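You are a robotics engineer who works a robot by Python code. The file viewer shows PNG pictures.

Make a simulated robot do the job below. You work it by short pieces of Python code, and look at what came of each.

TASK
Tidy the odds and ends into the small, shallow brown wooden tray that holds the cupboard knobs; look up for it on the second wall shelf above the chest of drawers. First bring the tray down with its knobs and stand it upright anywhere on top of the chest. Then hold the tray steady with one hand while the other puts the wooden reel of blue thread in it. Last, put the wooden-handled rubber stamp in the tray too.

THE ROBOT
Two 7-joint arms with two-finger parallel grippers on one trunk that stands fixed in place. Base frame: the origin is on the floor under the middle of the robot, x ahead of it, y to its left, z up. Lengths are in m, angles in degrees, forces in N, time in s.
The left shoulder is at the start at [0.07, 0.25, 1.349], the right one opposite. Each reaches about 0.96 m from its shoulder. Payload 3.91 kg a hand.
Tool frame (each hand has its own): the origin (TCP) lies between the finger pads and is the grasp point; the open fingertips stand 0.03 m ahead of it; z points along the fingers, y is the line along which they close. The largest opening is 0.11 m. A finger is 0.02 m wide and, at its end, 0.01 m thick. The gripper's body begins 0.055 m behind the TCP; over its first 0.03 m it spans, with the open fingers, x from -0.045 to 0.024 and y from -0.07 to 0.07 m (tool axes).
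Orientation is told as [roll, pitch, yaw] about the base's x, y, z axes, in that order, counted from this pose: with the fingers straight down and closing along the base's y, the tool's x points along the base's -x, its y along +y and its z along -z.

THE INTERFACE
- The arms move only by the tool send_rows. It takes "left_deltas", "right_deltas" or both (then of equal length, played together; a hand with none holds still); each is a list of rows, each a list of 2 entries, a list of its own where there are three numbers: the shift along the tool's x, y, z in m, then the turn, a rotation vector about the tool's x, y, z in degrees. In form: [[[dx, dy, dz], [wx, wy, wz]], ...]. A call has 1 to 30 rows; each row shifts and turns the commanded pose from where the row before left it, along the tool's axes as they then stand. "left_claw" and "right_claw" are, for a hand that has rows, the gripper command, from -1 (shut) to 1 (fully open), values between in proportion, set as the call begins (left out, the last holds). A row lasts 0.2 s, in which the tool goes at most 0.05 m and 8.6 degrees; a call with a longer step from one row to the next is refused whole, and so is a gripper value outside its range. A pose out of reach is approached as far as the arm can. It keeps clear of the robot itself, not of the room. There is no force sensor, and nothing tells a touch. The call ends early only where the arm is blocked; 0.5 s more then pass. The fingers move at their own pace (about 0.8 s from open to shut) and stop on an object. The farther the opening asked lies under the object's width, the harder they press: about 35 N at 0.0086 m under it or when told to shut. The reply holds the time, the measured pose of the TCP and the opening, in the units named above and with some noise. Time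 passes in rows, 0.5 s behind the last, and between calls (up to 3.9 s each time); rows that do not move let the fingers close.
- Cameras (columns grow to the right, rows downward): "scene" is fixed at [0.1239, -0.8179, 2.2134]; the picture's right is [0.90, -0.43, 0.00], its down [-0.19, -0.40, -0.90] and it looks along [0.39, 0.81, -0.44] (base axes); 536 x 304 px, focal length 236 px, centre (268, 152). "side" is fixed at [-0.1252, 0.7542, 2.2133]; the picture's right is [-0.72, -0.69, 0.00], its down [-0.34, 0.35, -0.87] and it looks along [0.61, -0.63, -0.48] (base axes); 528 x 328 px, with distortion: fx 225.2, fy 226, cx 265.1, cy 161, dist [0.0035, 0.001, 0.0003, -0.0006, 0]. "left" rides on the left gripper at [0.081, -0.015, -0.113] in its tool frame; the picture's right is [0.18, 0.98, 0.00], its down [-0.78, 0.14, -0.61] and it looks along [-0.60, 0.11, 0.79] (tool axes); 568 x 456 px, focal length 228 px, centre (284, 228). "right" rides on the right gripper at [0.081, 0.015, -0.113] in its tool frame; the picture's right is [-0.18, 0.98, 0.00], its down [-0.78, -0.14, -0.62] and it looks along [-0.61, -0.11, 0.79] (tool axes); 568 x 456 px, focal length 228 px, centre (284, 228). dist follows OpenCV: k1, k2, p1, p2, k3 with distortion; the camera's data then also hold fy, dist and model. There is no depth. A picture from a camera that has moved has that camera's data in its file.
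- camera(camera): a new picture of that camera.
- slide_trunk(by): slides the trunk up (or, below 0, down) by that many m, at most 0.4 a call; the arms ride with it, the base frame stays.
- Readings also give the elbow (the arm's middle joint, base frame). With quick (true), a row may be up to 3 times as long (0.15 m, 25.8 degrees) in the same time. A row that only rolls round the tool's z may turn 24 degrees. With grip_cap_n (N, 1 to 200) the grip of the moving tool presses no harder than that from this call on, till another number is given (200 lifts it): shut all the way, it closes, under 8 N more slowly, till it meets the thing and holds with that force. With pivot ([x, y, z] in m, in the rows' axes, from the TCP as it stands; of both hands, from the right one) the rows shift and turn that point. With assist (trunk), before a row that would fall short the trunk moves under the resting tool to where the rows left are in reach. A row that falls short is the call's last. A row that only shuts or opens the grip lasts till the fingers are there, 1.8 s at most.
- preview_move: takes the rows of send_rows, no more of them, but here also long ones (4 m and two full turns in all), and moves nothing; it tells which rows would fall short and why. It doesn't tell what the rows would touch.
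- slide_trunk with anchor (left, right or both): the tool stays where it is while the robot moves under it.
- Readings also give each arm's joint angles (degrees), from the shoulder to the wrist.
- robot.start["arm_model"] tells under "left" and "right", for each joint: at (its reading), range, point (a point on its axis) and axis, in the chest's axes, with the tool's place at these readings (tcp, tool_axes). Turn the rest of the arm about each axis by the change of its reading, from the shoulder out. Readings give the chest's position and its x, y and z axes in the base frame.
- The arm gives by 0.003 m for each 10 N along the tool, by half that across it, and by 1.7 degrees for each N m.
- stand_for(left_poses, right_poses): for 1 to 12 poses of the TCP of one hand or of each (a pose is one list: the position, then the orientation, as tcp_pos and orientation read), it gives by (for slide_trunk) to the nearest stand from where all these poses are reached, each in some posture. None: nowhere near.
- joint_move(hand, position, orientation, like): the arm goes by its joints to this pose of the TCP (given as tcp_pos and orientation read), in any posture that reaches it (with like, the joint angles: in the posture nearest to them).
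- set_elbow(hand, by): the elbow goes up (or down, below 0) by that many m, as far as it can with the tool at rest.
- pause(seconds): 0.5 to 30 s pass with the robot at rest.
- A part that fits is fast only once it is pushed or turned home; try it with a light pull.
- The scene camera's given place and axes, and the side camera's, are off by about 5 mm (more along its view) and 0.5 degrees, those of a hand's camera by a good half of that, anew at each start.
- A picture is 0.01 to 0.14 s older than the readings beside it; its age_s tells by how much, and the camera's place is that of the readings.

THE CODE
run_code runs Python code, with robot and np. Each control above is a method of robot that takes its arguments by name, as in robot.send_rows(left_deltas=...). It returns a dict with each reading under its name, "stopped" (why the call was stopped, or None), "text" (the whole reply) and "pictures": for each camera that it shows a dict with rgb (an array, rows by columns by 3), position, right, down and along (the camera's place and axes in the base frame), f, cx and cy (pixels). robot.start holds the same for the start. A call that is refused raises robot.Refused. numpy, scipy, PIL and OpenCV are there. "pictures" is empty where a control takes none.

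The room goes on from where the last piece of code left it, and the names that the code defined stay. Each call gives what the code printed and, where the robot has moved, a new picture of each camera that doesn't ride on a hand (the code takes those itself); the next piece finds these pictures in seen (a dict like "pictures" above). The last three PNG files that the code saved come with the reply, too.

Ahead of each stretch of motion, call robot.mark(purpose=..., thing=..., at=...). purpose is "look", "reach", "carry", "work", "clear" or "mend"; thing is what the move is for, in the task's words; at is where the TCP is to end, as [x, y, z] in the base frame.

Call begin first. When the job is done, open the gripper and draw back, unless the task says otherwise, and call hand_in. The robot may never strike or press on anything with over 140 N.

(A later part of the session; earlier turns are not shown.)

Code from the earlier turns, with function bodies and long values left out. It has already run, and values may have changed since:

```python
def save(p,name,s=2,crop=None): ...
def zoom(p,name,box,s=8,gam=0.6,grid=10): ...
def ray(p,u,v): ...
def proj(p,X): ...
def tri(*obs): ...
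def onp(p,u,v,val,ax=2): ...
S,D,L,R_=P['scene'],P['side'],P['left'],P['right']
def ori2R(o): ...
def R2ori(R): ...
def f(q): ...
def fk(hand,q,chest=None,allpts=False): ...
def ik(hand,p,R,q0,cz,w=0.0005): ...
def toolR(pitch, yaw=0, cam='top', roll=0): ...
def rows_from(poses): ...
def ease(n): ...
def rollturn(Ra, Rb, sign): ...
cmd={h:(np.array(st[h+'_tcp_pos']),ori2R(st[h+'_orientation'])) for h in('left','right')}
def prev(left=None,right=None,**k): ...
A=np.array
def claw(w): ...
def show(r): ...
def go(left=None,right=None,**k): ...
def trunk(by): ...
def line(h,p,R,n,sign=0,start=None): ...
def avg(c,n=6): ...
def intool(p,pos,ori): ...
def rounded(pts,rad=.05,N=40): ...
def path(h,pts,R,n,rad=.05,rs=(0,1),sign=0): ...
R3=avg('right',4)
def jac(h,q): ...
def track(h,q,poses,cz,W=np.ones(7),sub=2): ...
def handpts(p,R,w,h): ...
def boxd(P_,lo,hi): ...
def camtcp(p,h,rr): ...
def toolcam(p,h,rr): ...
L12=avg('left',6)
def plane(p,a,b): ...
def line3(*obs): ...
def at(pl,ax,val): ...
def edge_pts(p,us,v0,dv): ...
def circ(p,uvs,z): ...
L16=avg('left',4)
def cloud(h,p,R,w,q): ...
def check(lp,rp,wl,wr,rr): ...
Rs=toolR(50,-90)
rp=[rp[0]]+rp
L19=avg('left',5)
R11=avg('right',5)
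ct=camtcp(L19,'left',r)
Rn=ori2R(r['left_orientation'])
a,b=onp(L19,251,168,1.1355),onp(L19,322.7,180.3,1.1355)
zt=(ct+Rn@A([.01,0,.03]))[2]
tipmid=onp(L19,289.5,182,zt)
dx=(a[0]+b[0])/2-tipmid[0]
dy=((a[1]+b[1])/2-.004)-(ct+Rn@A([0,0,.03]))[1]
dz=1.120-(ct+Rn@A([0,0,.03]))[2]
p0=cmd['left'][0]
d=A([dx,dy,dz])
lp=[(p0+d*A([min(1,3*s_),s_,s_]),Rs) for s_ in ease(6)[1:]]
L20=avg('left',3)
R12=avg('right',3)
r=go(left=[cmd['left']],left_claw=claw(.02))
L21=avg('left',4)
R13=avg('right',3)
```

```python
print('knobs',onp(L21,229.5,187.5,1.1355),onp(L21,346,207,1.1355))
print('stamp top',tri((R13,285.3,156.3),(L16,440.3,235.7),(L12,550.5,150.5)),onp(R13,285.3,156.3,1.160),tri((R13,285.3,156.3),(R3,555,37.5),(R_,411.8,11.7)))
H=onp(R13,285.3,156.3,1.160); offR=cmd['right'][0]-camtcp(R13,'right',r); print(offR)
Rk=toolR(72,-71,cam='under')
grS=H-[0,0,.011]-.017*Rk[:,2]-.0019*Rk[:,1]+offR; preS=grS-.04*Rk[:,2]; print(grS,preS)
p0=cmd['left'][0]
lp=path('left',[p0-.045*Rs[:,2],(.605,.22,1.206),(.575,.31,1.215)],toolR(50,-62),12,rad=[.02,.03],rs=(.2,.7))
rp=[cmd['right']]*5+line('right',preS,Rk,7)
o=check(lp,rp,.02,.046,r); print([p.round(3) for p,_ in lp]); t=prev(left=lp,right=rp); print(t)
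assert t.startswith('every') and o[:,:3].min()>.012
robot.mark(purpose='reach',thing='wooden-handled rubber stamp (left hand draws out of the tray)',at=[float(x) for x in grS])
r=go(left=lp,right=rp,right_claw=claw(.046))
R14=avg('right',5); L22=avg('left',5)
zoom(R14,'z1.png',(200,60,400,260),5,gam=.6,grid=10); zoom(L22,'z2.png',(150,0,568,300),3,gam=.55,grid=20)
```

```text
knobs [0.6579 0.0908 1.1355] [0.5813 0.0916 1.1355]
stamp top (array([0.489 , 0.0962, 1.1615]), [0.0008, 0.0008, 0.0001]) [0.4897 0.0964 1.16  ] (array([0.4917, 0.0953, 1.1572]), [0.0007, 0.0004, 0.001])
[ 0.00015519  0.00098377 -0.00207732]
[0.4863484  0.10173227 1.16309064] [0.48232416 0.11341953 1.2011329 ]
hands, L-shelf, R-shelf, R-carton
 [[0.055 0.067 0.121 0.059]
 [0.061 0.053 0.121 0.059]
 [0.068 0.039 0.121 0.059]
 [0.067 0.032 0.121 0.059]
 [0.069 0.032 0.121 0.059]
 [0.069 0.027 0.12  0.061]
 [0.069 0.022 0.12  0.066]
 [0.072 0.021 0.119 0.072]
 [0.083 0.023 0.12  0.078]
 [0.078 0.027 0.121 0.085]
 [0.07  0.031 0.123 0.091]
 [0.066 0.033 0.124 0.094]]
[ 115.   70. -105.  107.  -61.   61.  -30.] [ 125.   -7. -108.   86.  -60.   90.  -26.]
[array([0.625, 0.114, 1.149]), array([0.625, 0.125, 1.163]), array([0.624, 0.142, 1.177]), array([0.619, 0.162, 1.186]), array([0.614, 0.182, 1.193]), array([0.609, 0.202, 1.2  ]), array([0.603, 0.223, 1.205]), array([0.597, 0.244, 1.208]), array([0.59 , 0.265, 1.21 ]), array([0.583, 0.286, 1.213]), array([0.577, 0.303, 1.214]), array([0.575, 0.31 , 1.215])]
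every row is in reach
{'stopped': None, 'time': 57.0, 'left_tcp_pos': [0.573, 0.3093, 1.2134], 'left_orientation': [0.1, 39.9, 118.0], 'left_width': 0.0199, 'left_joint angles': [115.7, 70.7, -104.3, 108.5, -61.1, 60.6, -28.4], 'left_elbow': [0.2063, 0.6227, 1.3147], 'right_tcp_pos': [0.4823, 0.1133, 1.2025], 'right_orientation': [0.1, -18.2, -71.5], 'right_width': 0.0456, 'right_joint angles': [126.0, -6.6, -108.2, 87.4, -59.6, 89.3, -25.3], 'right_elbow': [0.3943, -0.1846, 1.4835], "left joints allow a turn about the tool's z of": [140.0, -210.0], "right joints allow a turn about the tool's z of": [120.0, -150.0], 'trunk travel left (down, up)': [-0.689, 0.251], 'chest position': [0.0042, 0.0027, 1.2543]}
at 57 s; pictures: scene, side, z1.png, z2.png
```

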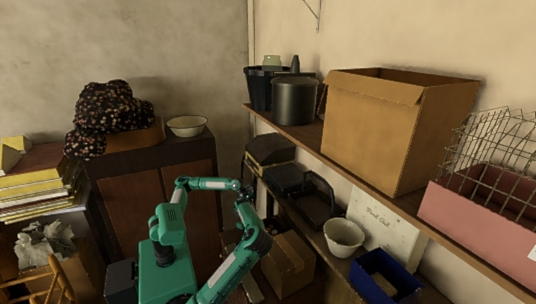

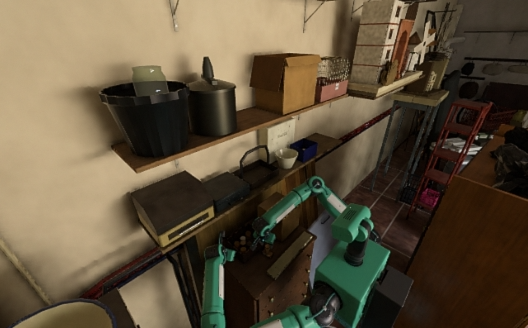

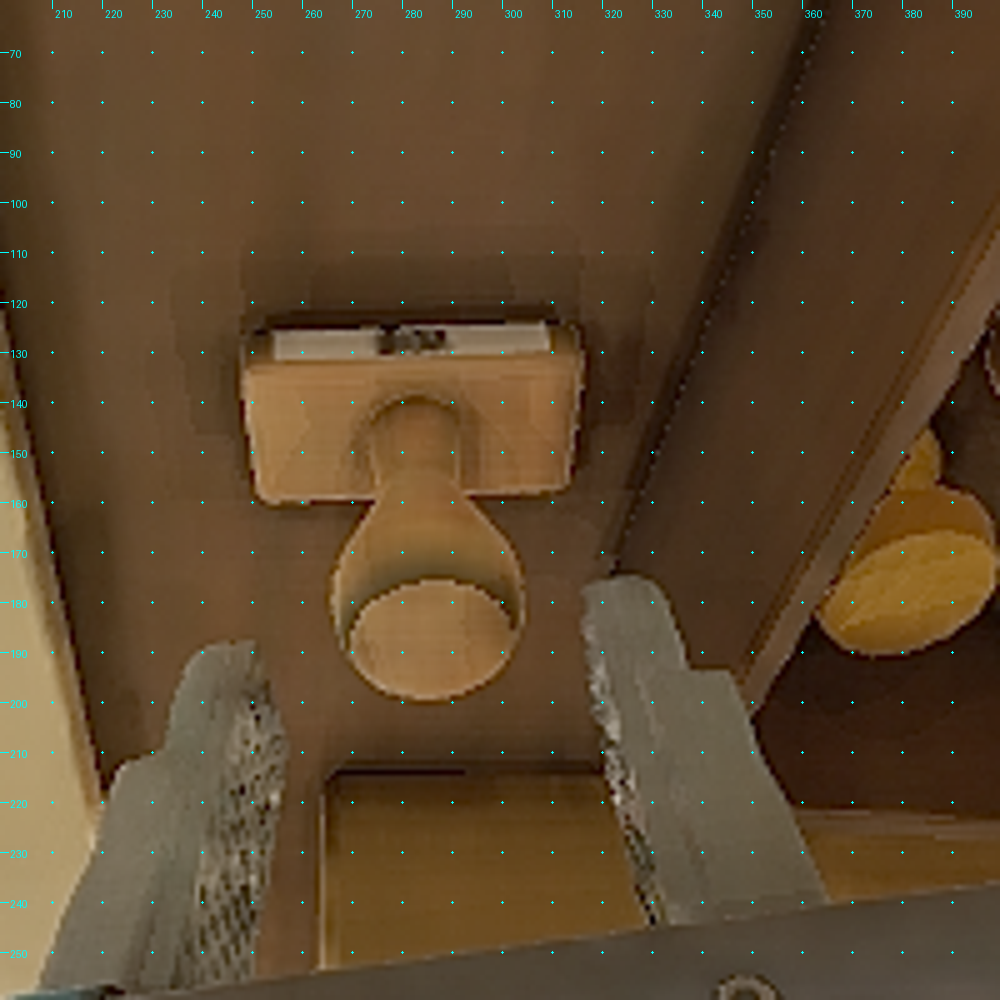

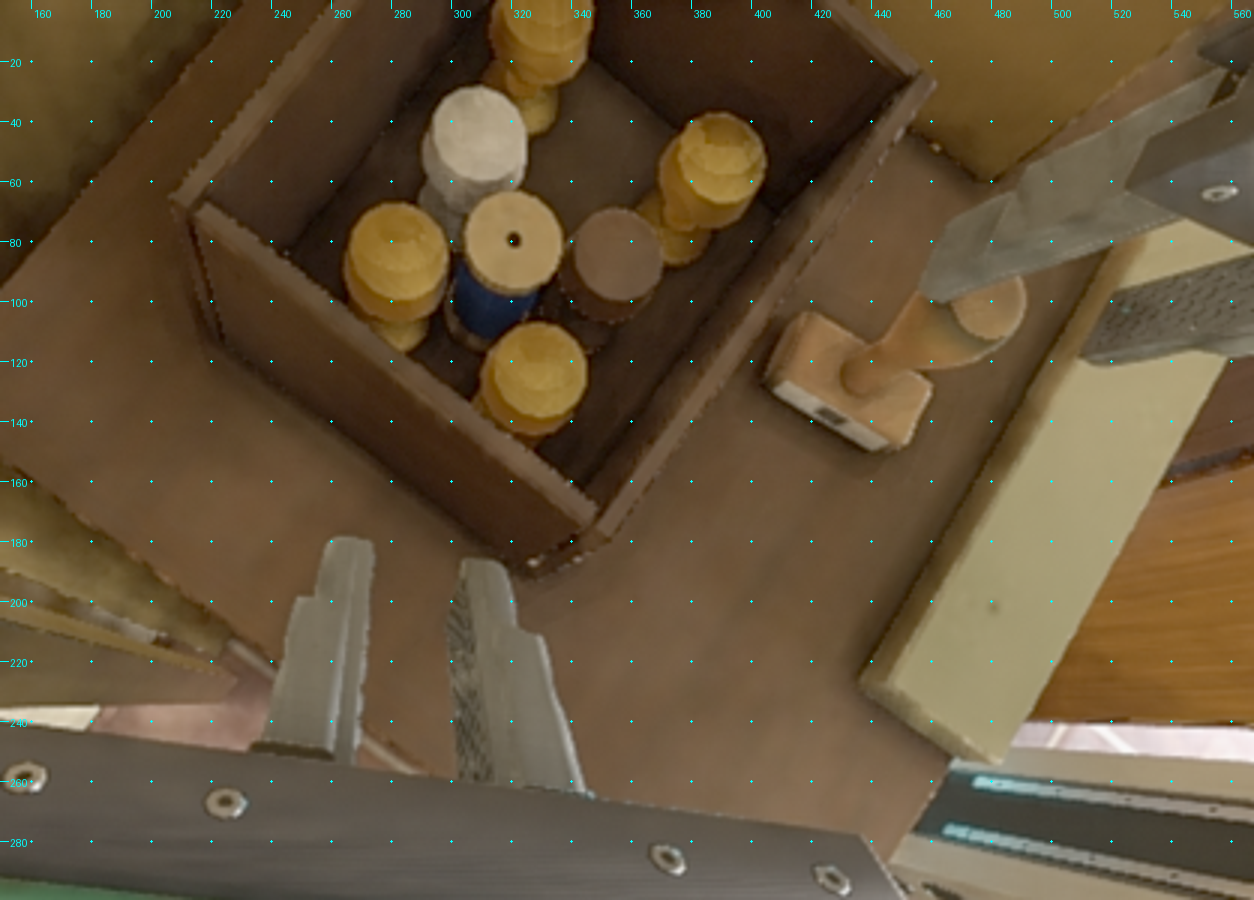

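```python
print(tri((R14,286,187.5),(R13,285.3,156.3)),tri((R14,286,187.5),(R13,285.3,156.3),(L16,440.3,235.7)))
H=onp(R14,286,187.5,1.160); offR=cmd['right'][0]-camtcp(R14,'right',r); print(H,offR)
c=A([onp(R14,*uv,1.107) for uv in[(248,133),(316.5,130.5),(313,158),(251,160.5)]]); print(c,c.mean(0),np.degrees(np.arctan2(*(c[1]+c[2]-c[0]-c[3])[[1,0]])))
grS=H-[0,0,.011]-.017*Rk[:,2]-.0019*Rk[:,1]+offR; print(grS)
p0=cmd['right'][0]
r=go(right=line('right',grS,Rk,5))
assert r['stopped'] is None
r=go(right=[cmd['right']],right_claw=-1,grip_cap_n=22)
R15=avg('right',4); L23=avg('left',4)
zoom(R15,'z1.png',(200,60,400,260),5,gam=.6,grid=10); zoom(L23,'z2.png',(380,30,568,180),6,gam=.55,grid=20)
```

```text
(array([0.49  , 0.0959, 1.1578]), [0.0009, 0.0009]) (array([0.4891, 0.0965, 1.16  ]), [0.0018, 0.0005, 0.0018])
[0.4889 0.0991 1.16  ] [ 0.00094461 -0.00023444 -0.00189468]
[[0.4578 0.1076 1.107 ]
 [0.516  0.117  1.107 ]
 [0.5207 0.0882 1.107 ]
 [0.4615 0.0787 1.107 ]] [0.489    0.097875 1.107   ] 9.145467816058039
[0.48633782 0.10321406 1.16327328]
{'stopped': None, 'time': 58.2, 'left_tcp_pos': [0.5728, 0.3093, 1.2133], 'left_orientation': [0.1, 39.9, 118.0], 'left_width': 0.0199, 'left_joint angles': [115.7, 70.7, -104.3, 108.5, -61.1, 60.6, -28.4], 'left_elbow': [0.2063, 0.6227, 1.3147], 'right_tcp_pos': [0.4852, 0.1043, 1.1655], 'right_orientation': [0.1, -18.2, -71.2], 'right_width': 0.0456, 'right_joint angles': [123.9, -6.2, -111.1, 90.2, -61.7, 85.5, -24.0], 'right_elbow': [0.3997, -0.1894, 1.4662], "right joints allow a turn about the tool's z of": [120.0, -150.0], 'trunk travel left (down, up)': [-0.689, 0.251], 'chest position': [0.0041, 0.0026, 1.2544]}
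{'stopped': None, 'time': 59.2, 'left_tcp_pos': [0.5728, 0.3095, 1.2133], 'left_orientation': [0.1, 39.9, 118.0], 'left_width': 0.0199, 'left_joint angles': [115.7, 70.7, -104.3, 108.5, -61.1, 60.6, -28.4], 'left_elbow': [0.2063, 0.6227, 1.3147], 'right_tcp_pos': [0.4854, 0.104, 1.1652], 'right_orientation': [0.0, -18.0, -71.3], 'right_width': 0.03, 'right_joint angles': [123.9, -6.1, -111.0, 90.2, -61.7, 85.4, -23.9], 'right_elbow': [0.4022, -0.1865, 1.468], "right joints allow a turn about the tool's z of": [120.0, -150.0], 'trunk travel left (down, up)': [-0.689, 0.251], 'chest position': [0.004, 0.0028, 1.2544]}
at 59 s; pictures: scene, side, z1.png, z2.png
```

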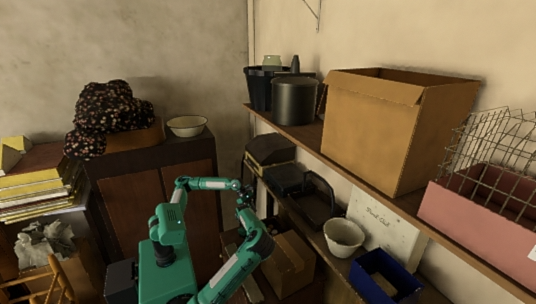

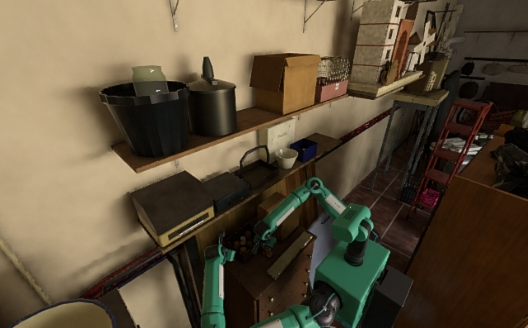

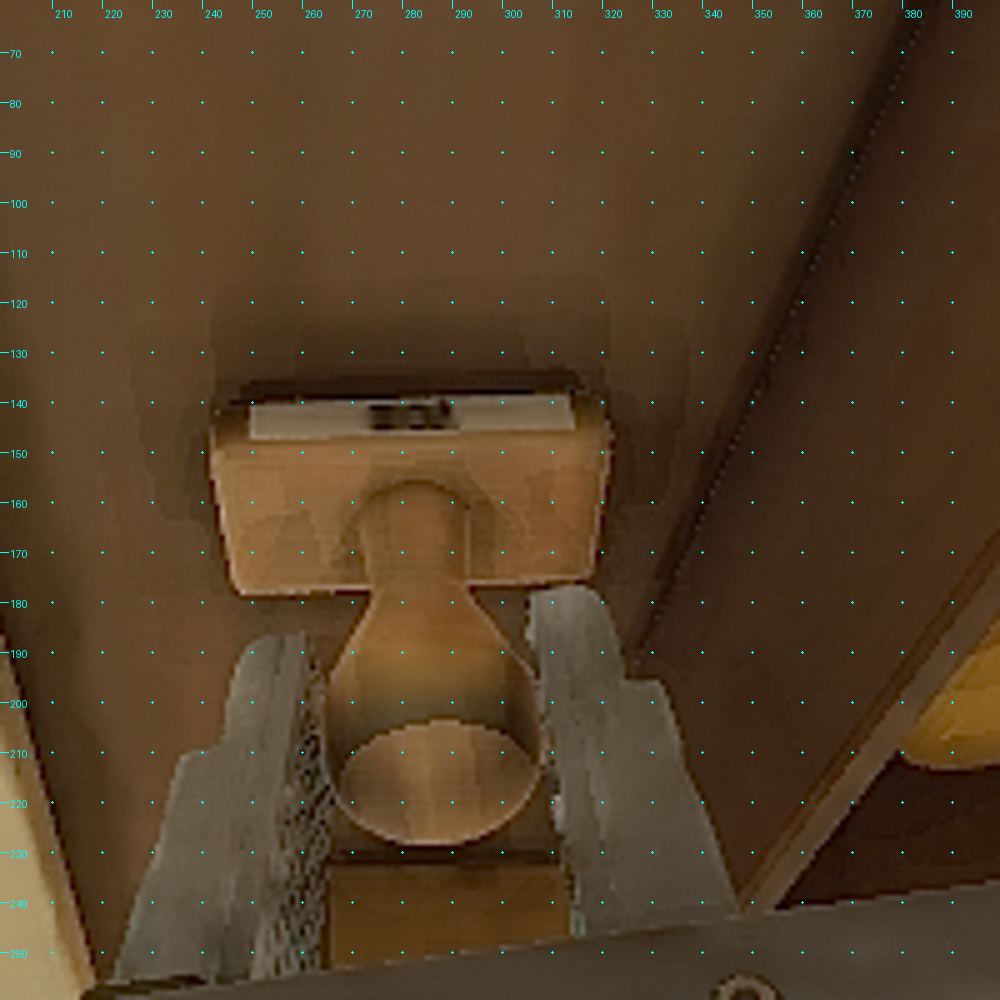

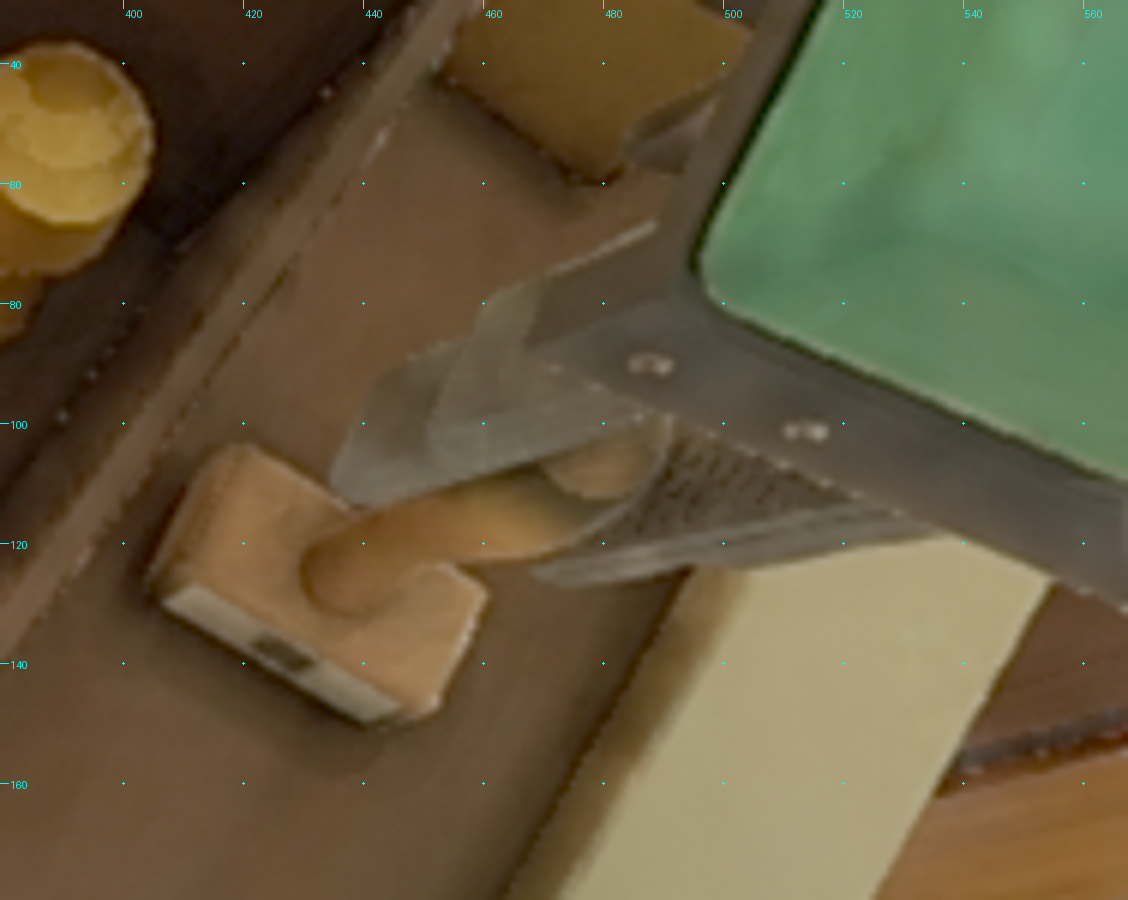

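```python
ct=camtcp(R15,'right',r); offR=cmd['right'][0]-ct
c=A([onp(R15,*uv,1.107) for uv in[(241.7,150),(321.7,146.5),(318,176),(246,179)]]); yawb=np.degrees(np.arctan2(*(c[1]+c[2]-c[0]-c[3])[[1,0]])); print(c.mean(0),yawb)
B0=c.mean(0); B0[2]=1.09; cB=Rk.T@(B0-ct); print(cB)
Rf=toolR(72,-71+(90-yawb),cam='under')
f_,ln=rounded([B0,B0+[-.002,0,.092],(.606,.096,1.178),(.6195,.095,1.168)],[.035,.012])
g=rollturn(Rk,Rf,0); rp=[]
for s_ in ease(16)[1:]:
    R=g(np.clip((s_-.03)/.85,0,1)); rp.append((f_(s_)-R@cB+offR,R)); print(f_(s_).round(3),end=' ')
o=check([cmd['left']]*len(rp),rp,.02,.03,r); t=prev(right=rp); print(t)
assert t.startswith('every') and o.min()>.012
robot.mark(purpose='carry',thing='wooden-handled rubber stamp into the tray',at=[.614,.093,1.169])
r=go(right=rp)
R16=avg('right',5); L24=avg('left',5)
zoom(R16,'z1.png',(170,20,420,260),5,gam=.55,grid=10); zoom(L24,'z2.png',(230,0,500,170),5,gam=.55,grid=20)
```

```text
[0.488625 0.098175 1.107   ] 9.295047364251916
[0.01724104 0.00156497 0.07353214]
[0.489 0.098 1.095] [0.488 0.098 1.104] [0.488 0.098 1.12 ] [0.488 0.098 1.135] [0.487 0.098 1.15 ] [0.49  0.098 1.166] [0.501 0.098 1.177] [0.515 0.098 1.181] [0.531 0.097 1.181] [0.546 0.097 1.18 ] [0.562 0.097 1.179] [0.577 0.097 1.179] [0.592 0.096 1.178] [0.607 0.096 1.176] [0.616 0.095 1.171] [0.62  0.095 1.168] hands, L-shelf, R-shelf, R-carton
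 [[0.067 0.033 0.13  0.083]
 [0.075 0.033 0.128 0.08 ]
 [0.091 0.033 0.127 0.071]
 [0.108 0.033 0.117 0.062]
 [0.125 0.033 0.11  0.056]
 [0.136 0.033 0.102 0.055]
 [0.138 0.033 0.092 0.058]
 [0.14  0.033 0.081 0.059]
 [0.142 0.033 0.073 0.059]
 [0.145 0.033 0.066 0.059]
 [0.147 0.033 0.06  0.057]
 [0.147 0.033 0.054 0.052]
 [0.146 0.033 0.041 0.048]
 [0.148 0.033 0.032 0.045]
 [0.15  0.033 0.025 0.043]
 [0.151 0.033 0.022 0.043]]
[ 115.   70. -104.  107.  -61.   61.  -30.] [ 116.    5. -100.   81.  -79.   80. -115.]
every row is in reach
{'stopped': None, 'time': 62.8, 'left_tcp_pos': [0.5729, 0.3094, 1.2132], 'left_orientation': [0.1, 39.9, 118.0], 'left_width': 0.0199, 'left_joint angles': [115.8, 70.8, -104.3, 108.5, -61.1, 60.8, -28.4], 'left_elbow': [0.2058, 0.6212, 1.316], 'right_tcp_pos': [0.6145, 0.0919, 1.2427], 'right_orientation': [0.1, -18.1, 9.5], 'right_width': 0.03, 'right_joint angles': [116.5, 5.8, -98.9, 82.2, -79.8, 80.1, -114.0], 'right_elbow': [0.4285, -0.2696, 1.4278], "right joints allow a turn about the tool's z of": [310.0, -50.0], 'trunk travel left (down, up)': [-0.689, 0.251], 'chest position': [0.0053, 0.0013, 1.2535]}
at 63 s; pictures: scene, side, z1.png, z2.png
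```

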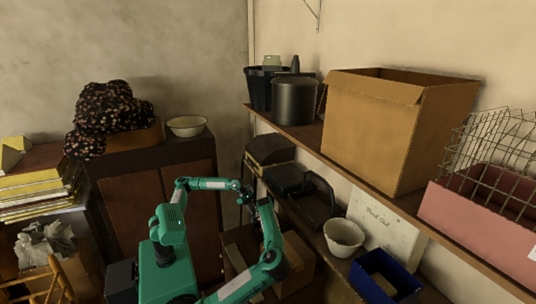

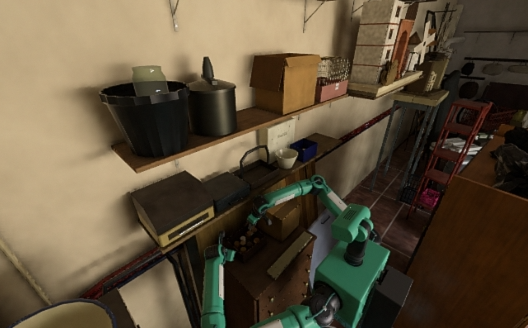

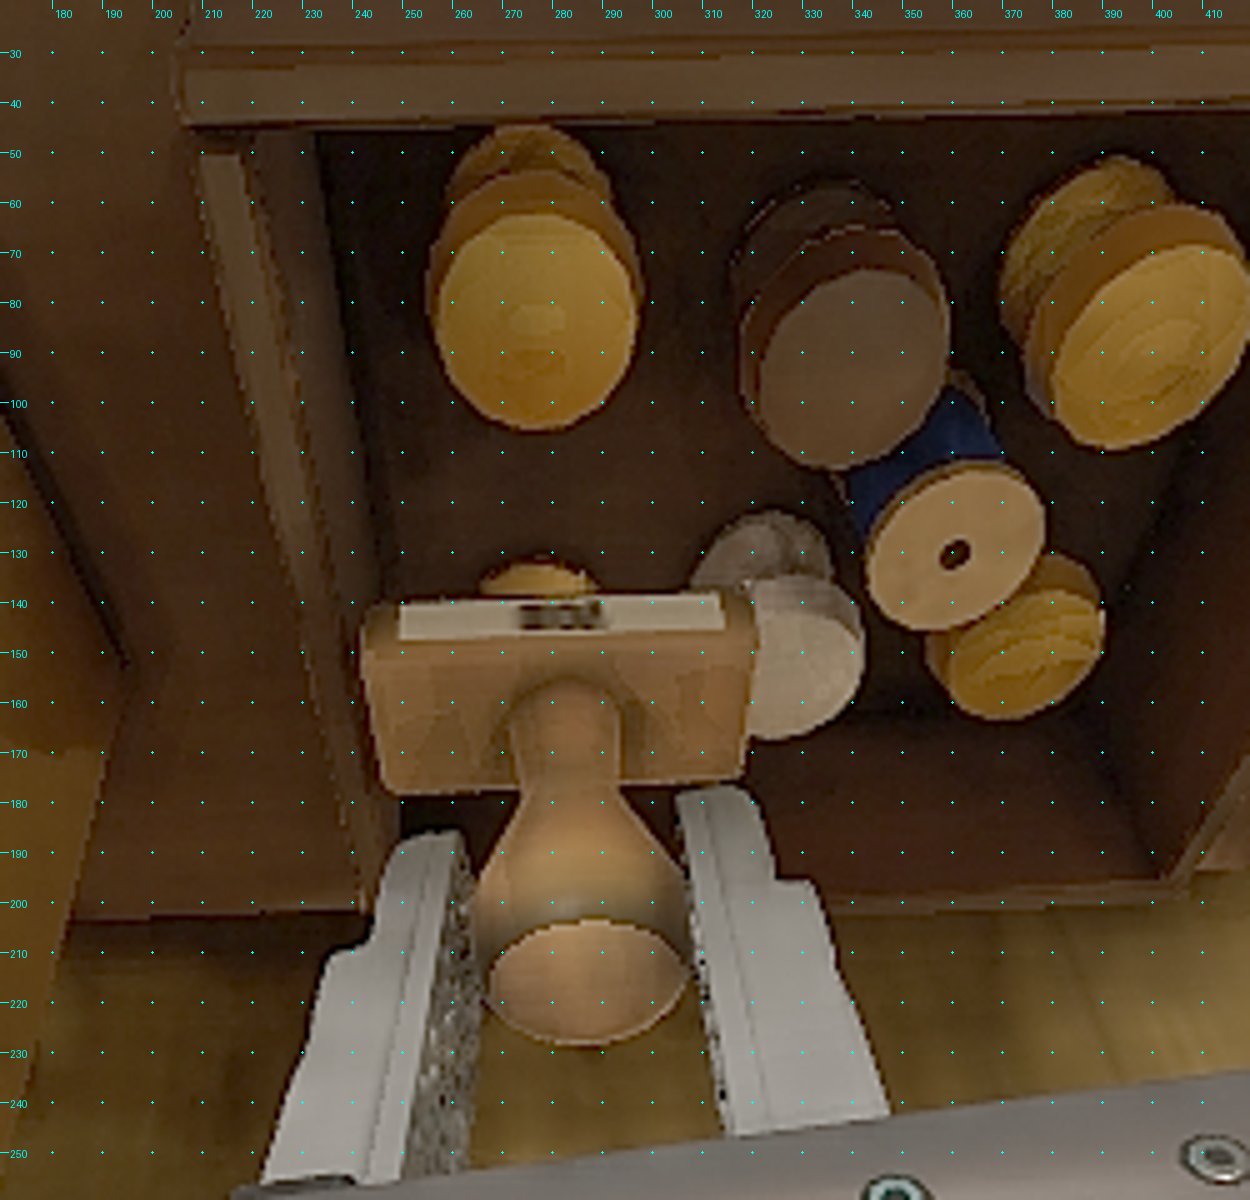

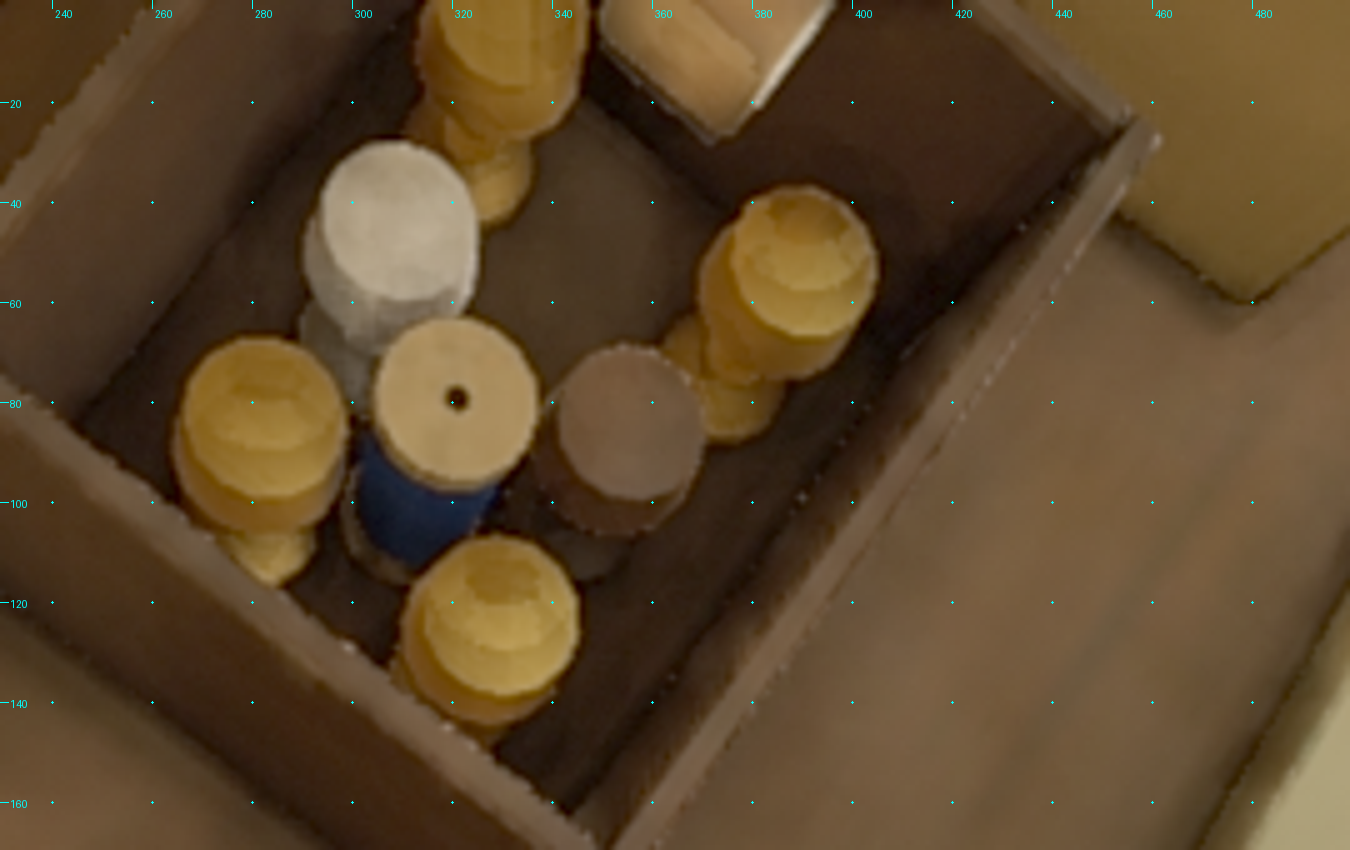

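```python
ct=camtcp(R16,'right',r); Rn=ori2R(r['right_orientation']); B=ct+Rn@cB; print('bottom',B)
c=A([onp(R16,*uv,B[2]+.017) for uv in[(241.7,150),(321.7,146.5),(318,176),(246,179)]]); print(c,c.mean(0))
NR=onp(R16,277,84.5,1.1355); NM=onp(R16,340.5,94,1.1355); FM=onp(R16,326.5,157.5,1.1355); print('NR',NR,'NM',NM,'FM',FM)
print('right wall inner',onp(R16,217.5,51,1.16),onp(R16,232,122,1.16),'reel',tri((R16,360.5,130),(L24,321,79.2)))
print('left-frame NR',onp(L24,390.5,51.5,1.1355),'FM',onp(L24,309.3,43.5,1.1355),'NM',onp(L24,356,83.7,1.1355))
print('left-frame block corner',tri((L24,375,24),(R16,321.7,146.5)))
```

```text
bottom [0.61959991 0.09443876 1.16748466]
[[0.6056 0.0652 1.1845]
 [0.6054 0.1235 1.1845]
 [0.6343 0.1244 1.1845]
 [0.6341 0.0643 1.1845]] [0.61985 0.09435 1.1845 ]
NR [0.5841 0.0935 1.1355] NM [0.5927 0.1446 1.1355] FM [0.6556 0.1429 1.1355]
right wall inner [0.5538 0.0578 1.16  ] [0.5986 0.0579 1.16  ] reel (array([0.6204, 0.1676, 1.1416]), [0.001, 0.001])
left-frame NR [0.5813 0.0919 1.1355] FM [0.6507 0.1422 1.1355] NM [0.5902 0.1438 1.1355]
left-frame block corner (array([0.6072, 0.1257, 1.1783]), [0.0025, 0.0025])
at 63 s; pictures: none, as the robot has not moved
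```

```python
p0=cmd['right'][0]; d=A([.002,.002,-.072])
rp=[(p0+d*A([min(1,4*s_),min(1,4*s_),s_]),Rf) for s_ in (.08,.22,.38,.54,.70,.84,.94,1)]
r=go(right=rp)
R17=avg('right',4); L25=avg('left',4)
print(camtcp(R17,'right',r),cmd['right'][0],(camtcp(R17,'right',r)+ori2R(r['right_orientation'])@cB))
zoom(R17,'z1.png',(170,20,450,260),4,gam=.55,grid=10); zoom(L25,'z2.png',(230,0,500,170),5,gam=.55,grid=20)
```

```text
{'stopped': None, 'time': 64.6, 'left_tcp_pos': [0.5718, 0.3087, 1.2143], 'left_orientation': [0.1, 39.9, 118.0], 'left_width': 0.0199, 'left_joint angles': [115.7, 70.8, -104.3, 108.5, -61.1, 60.7, -28.4], 'left_elbow': [0.2058, 0.6212, 1.316], 'right_tcp_pos': [0.6163, 0.094, 1.1733], 'right_orientation': [0.3, -18.4, 9.4], 'right_width': 0.03, 'right_joint angles': [112.1, 5.7, -102.9, 85.3, -84.4, 74.6, -110.4], 'right_elbow': [0.4453, -0.2706, 1.4002], "right joints allow a turn about the tool's z of": [300.0, -60.0], 'trunk travel left (down, up)': [-0.689, 0.251], 'chest position': [0.0047, 0.0026, 1.253]}
[0.6145935  0.09426794 1.17427153] [0.61678076 0.09395882 1.16927328] [0.6210309  0.09731015 1.09906526]
at 65 s; pictures: scene, side, z1.png, z2.png
```

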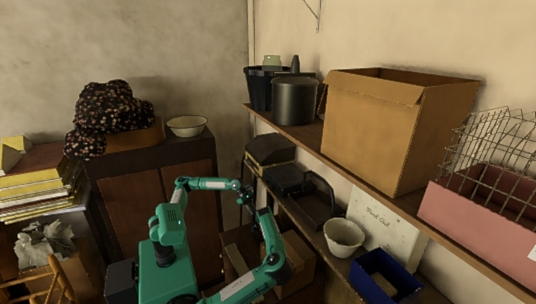

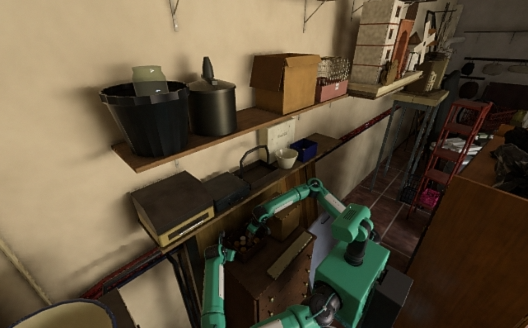

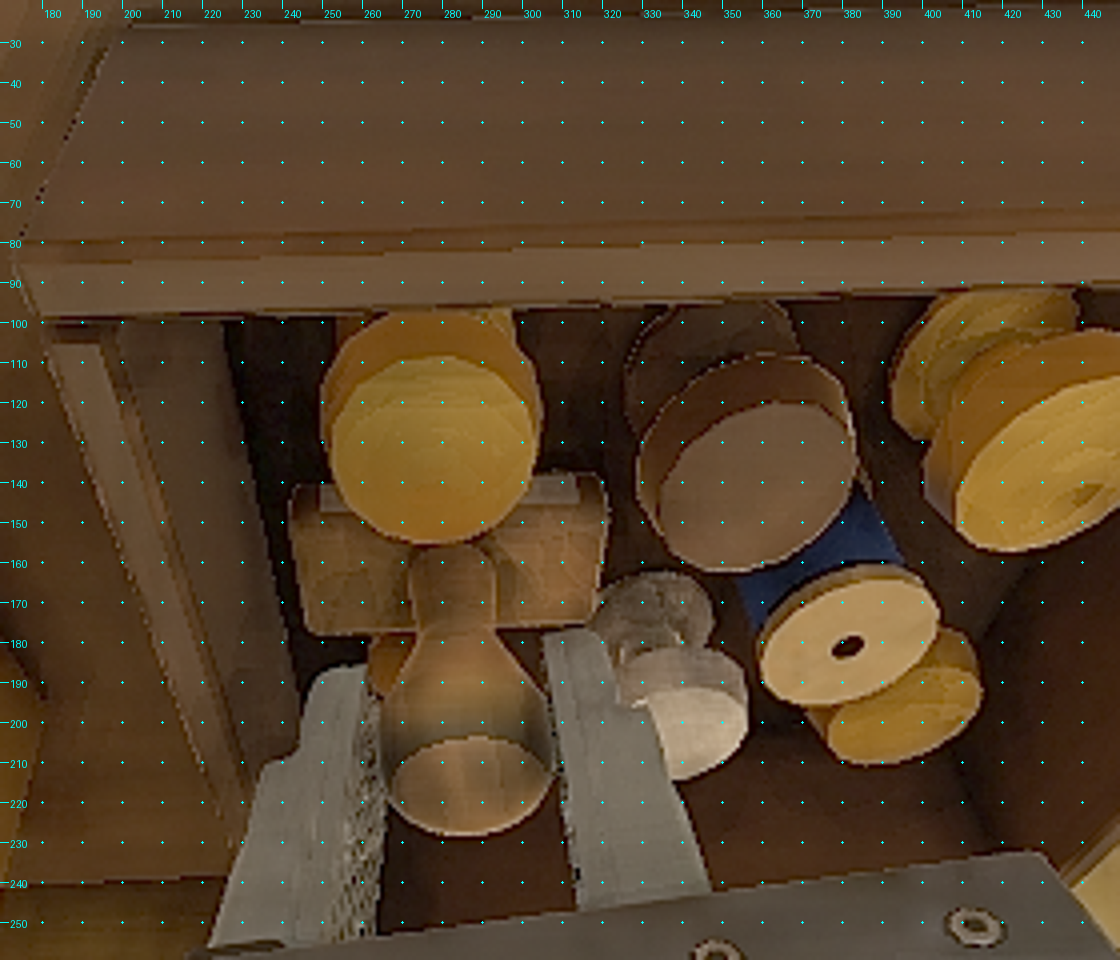

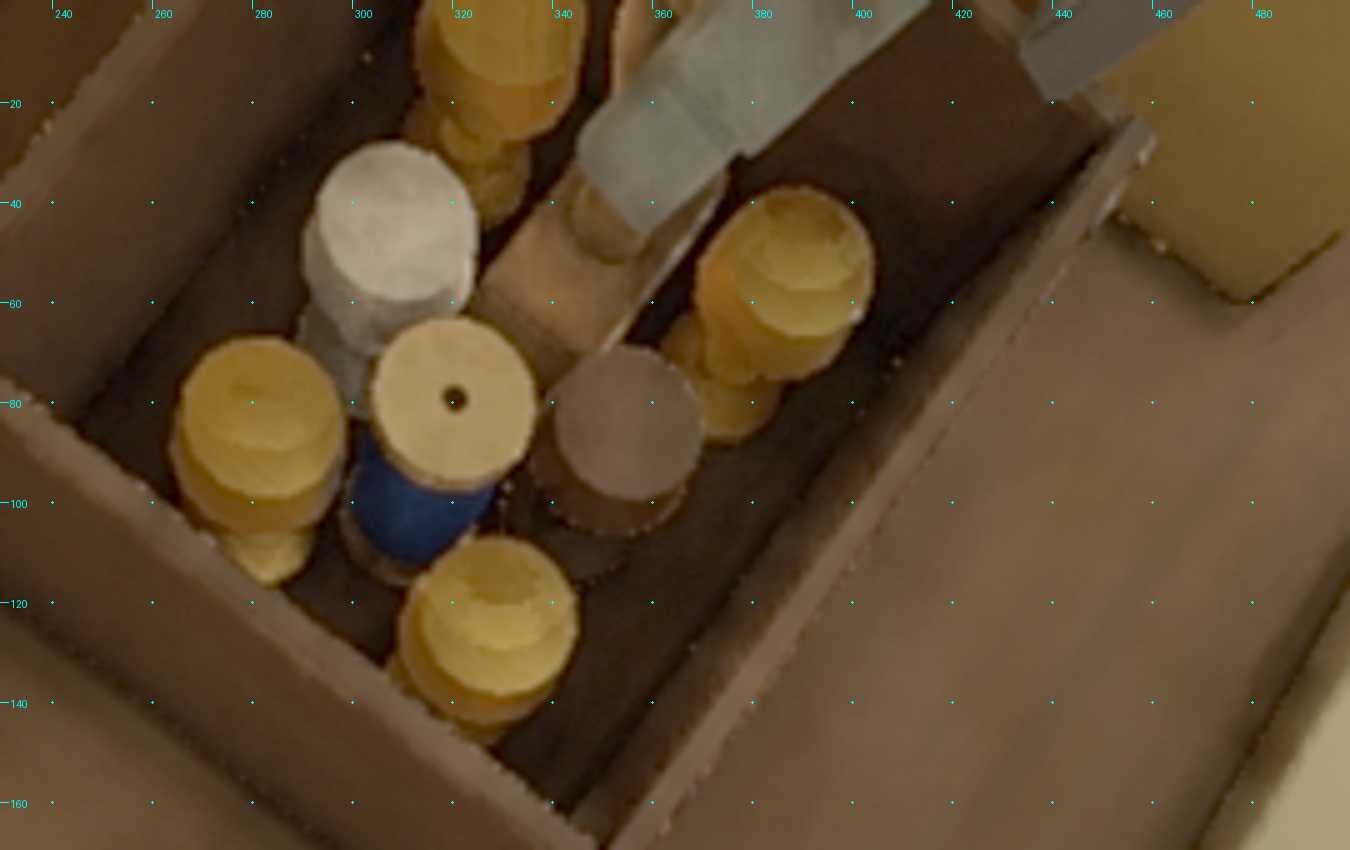

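```python
robot.mark(purpose='clear',thing='rubber stamp, now in the tray',at=[.48,.085,1.31])
p0=cmd['right'][0]+[0,0,.003]
rp=[(p0,Rf)]*3+[(p0+A([-.008,0,.05])*s_,Rf) for s_ in(.12,.4,.75,1)]
r=go(right=rp,right_claw=claw(.04))
assert r['stopped'] is None
rp=line('right',[.48,.085,1.30],Rf,8); lp=line('left',[.49,.36,1.27],cmd['left'][1],8)
o=check(lp,rp,.11,.11,r); t=prev(left=lp,right=rp); print(t)
assert t.startswith('every') and o.min()>.012
r=go(left=lp,right=rp,left_claw=1,right_claw=1)
R18=avg('right',4); L26=avg('left',4); D4=avg('side',5)
zoom(R18,'z1.png',(130,20,480,260),3,gam=.55,grid=0); zoom(L26,'z2.png',(150,0,500,220),4,gam=.55,grid=0); zoom(D4,'z3.png',(195,190,330,300),8,grid=0)
```

```text
{'stopped': None, 'time': 66.5, 'left_tcp_pos': [0.5722, 0.3087, 1.214], 'left_orientation': [0.1, 39.9, 118.0], 'left_width': 0.0199, 'left_joint angles': [115.7, 70.8, -104.3, 108.5, -61.1, 60.7, -28.4], 'left_elbow': [0.2058, 0.6212, 1.316], 'right_tcp_pos': [0.6065, 0.094, 1.2245], 'right_orientation': [-0.2, -18.1, 9.6], 'right_width': 0.0399, 'right_joint angles': [115.6, 5.6, -99.8, 84.0, -80.9, 79.2, -112.1], 'right_elbow': [0.4326, -0.2685, 1.4234], "right joints allow a turn about the tool's z of": [310.0, -60.0], 'trunk travel left (down, up)': [-0.689, 0.251], 'chest position': [0.0049, 0.0026, 1.2529]}
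hands, L-shelf, R-shelf, R-carton
 [[0.117 0.037 0.04  0.035]
 [0.122 0.045 0.055 0.034]
 [0.127 0.054 0.06  0.033]
 [0.133 0.062 0.071 0.033]
 [0.139 0.073 0.086 0.032]
 [0.146 0.085 0.1   0.031]
 [0.153 0.097 0.114 0.031]
 [0.156 0.103 0.121 0.03 ]]
[ 123.   82. -100.  114.  -58.   73.  -28.] [ 125.    9.  -93.   99.  -73.   85. -100.]
every row is in reach
{'stopped': None, 'time': 68.5, 'left_tcp_pos': [0.4869, 0.3591, 1.2685], 'left_orientation': [0.4, 40.1, 118.3], 'left_width': 0.1097, 'left_joint angles': [121.8, 83.1, -97.9, 115.2, -57.7, 73.8, -27.0], 'left_elbow': [0.1292, 0.6428, 1.2875], 'right_tcp_pos': [0.4783, 0.086, 1.3025], 'right_orientation': [0.1, -18.3, 9.5], 'right_width': 0.1101, 'right_joint angles': [126.1, 9.7, -92.7, 100.3, -72.5, 84.1, -99.2], 'right_elbow': [0.3922, -0.2986, 1.4863], "left joints allow a turn about the tool's z of": [140.0, -200.0], "right joints allow a turn about the tool's z of": [310.0, -70.0], 'trunk travel left (down, up)': [-0.689, 0.251], 'chest position': [0.0046, 0.003, 1.2545]}
at 69 s; pictures: scene, side, z1.png, z2.png, z3.png
```

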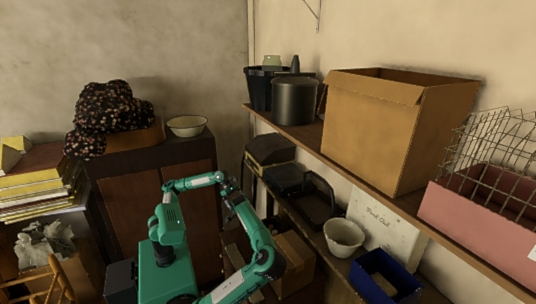

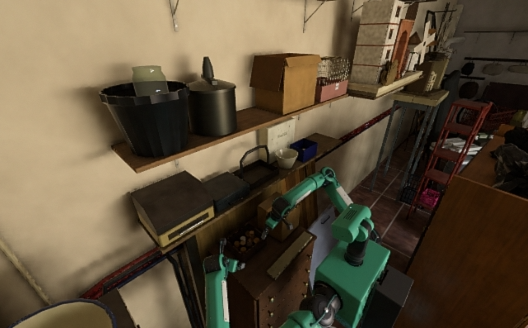

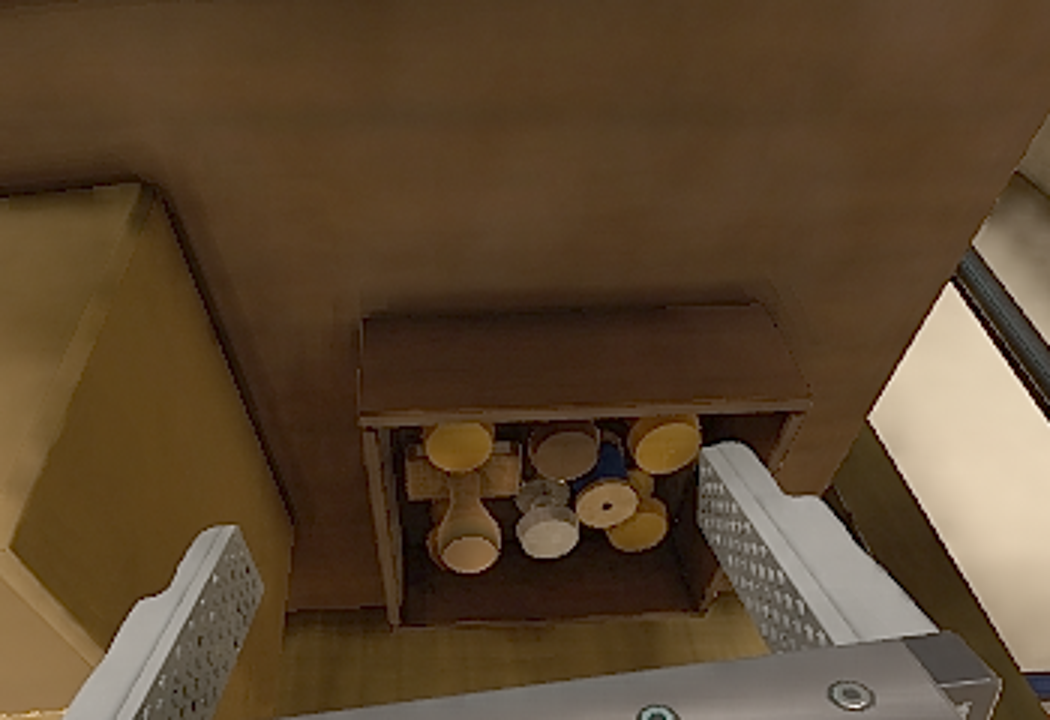

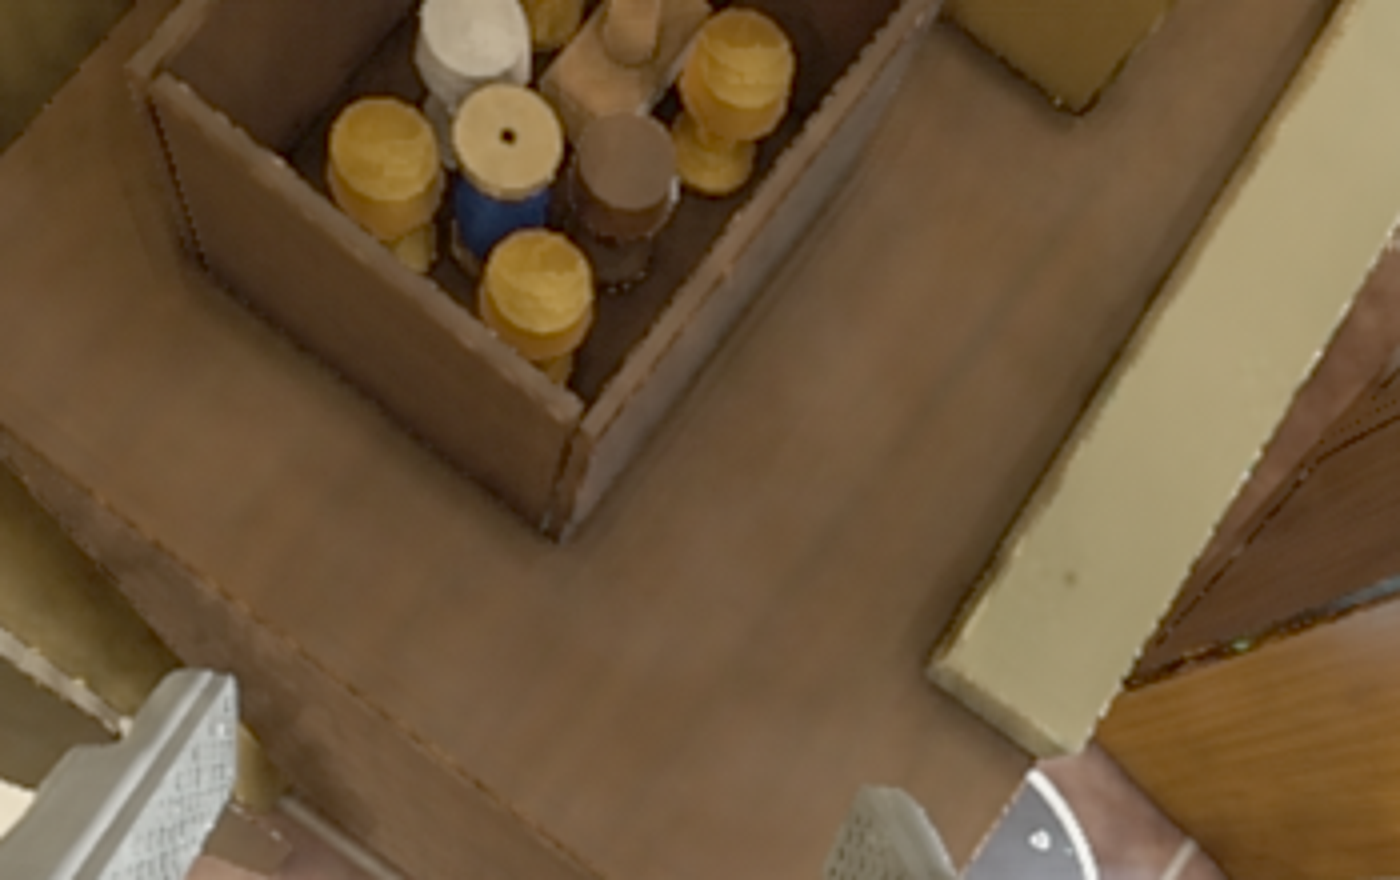

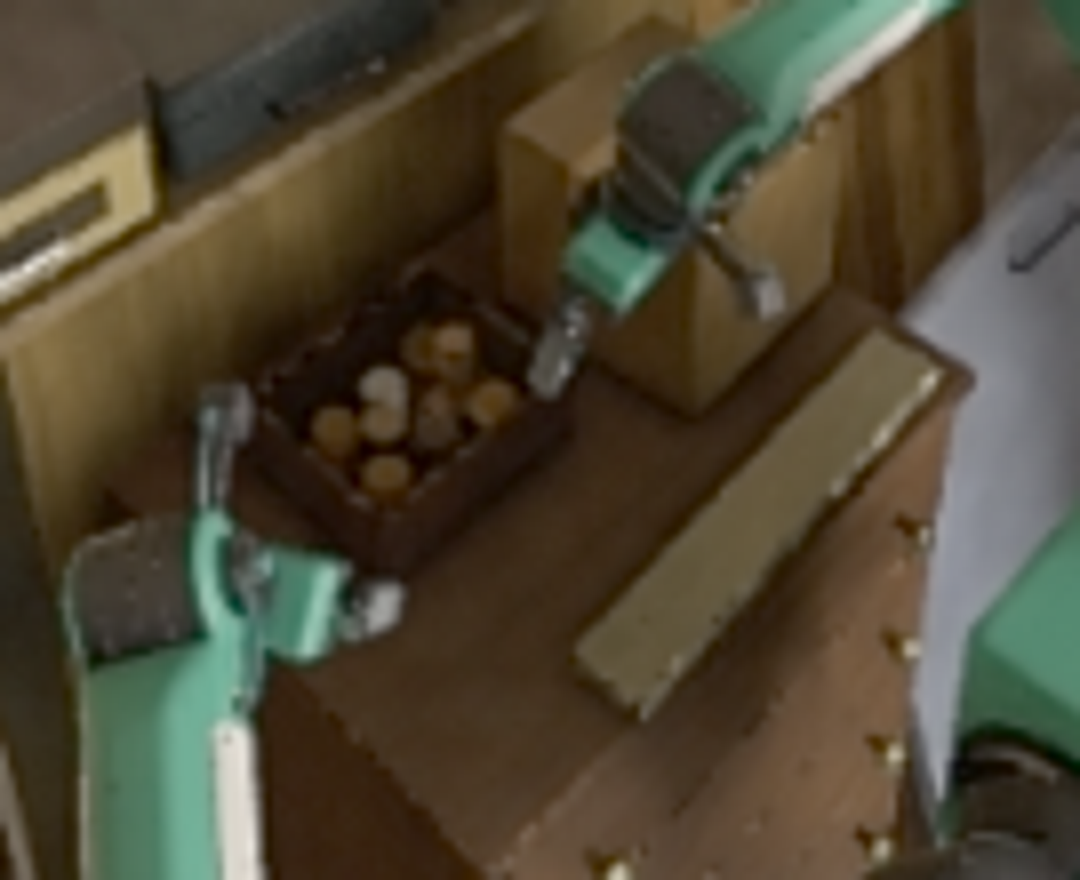

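Request:
hand_in()

```text
Handed in.
```

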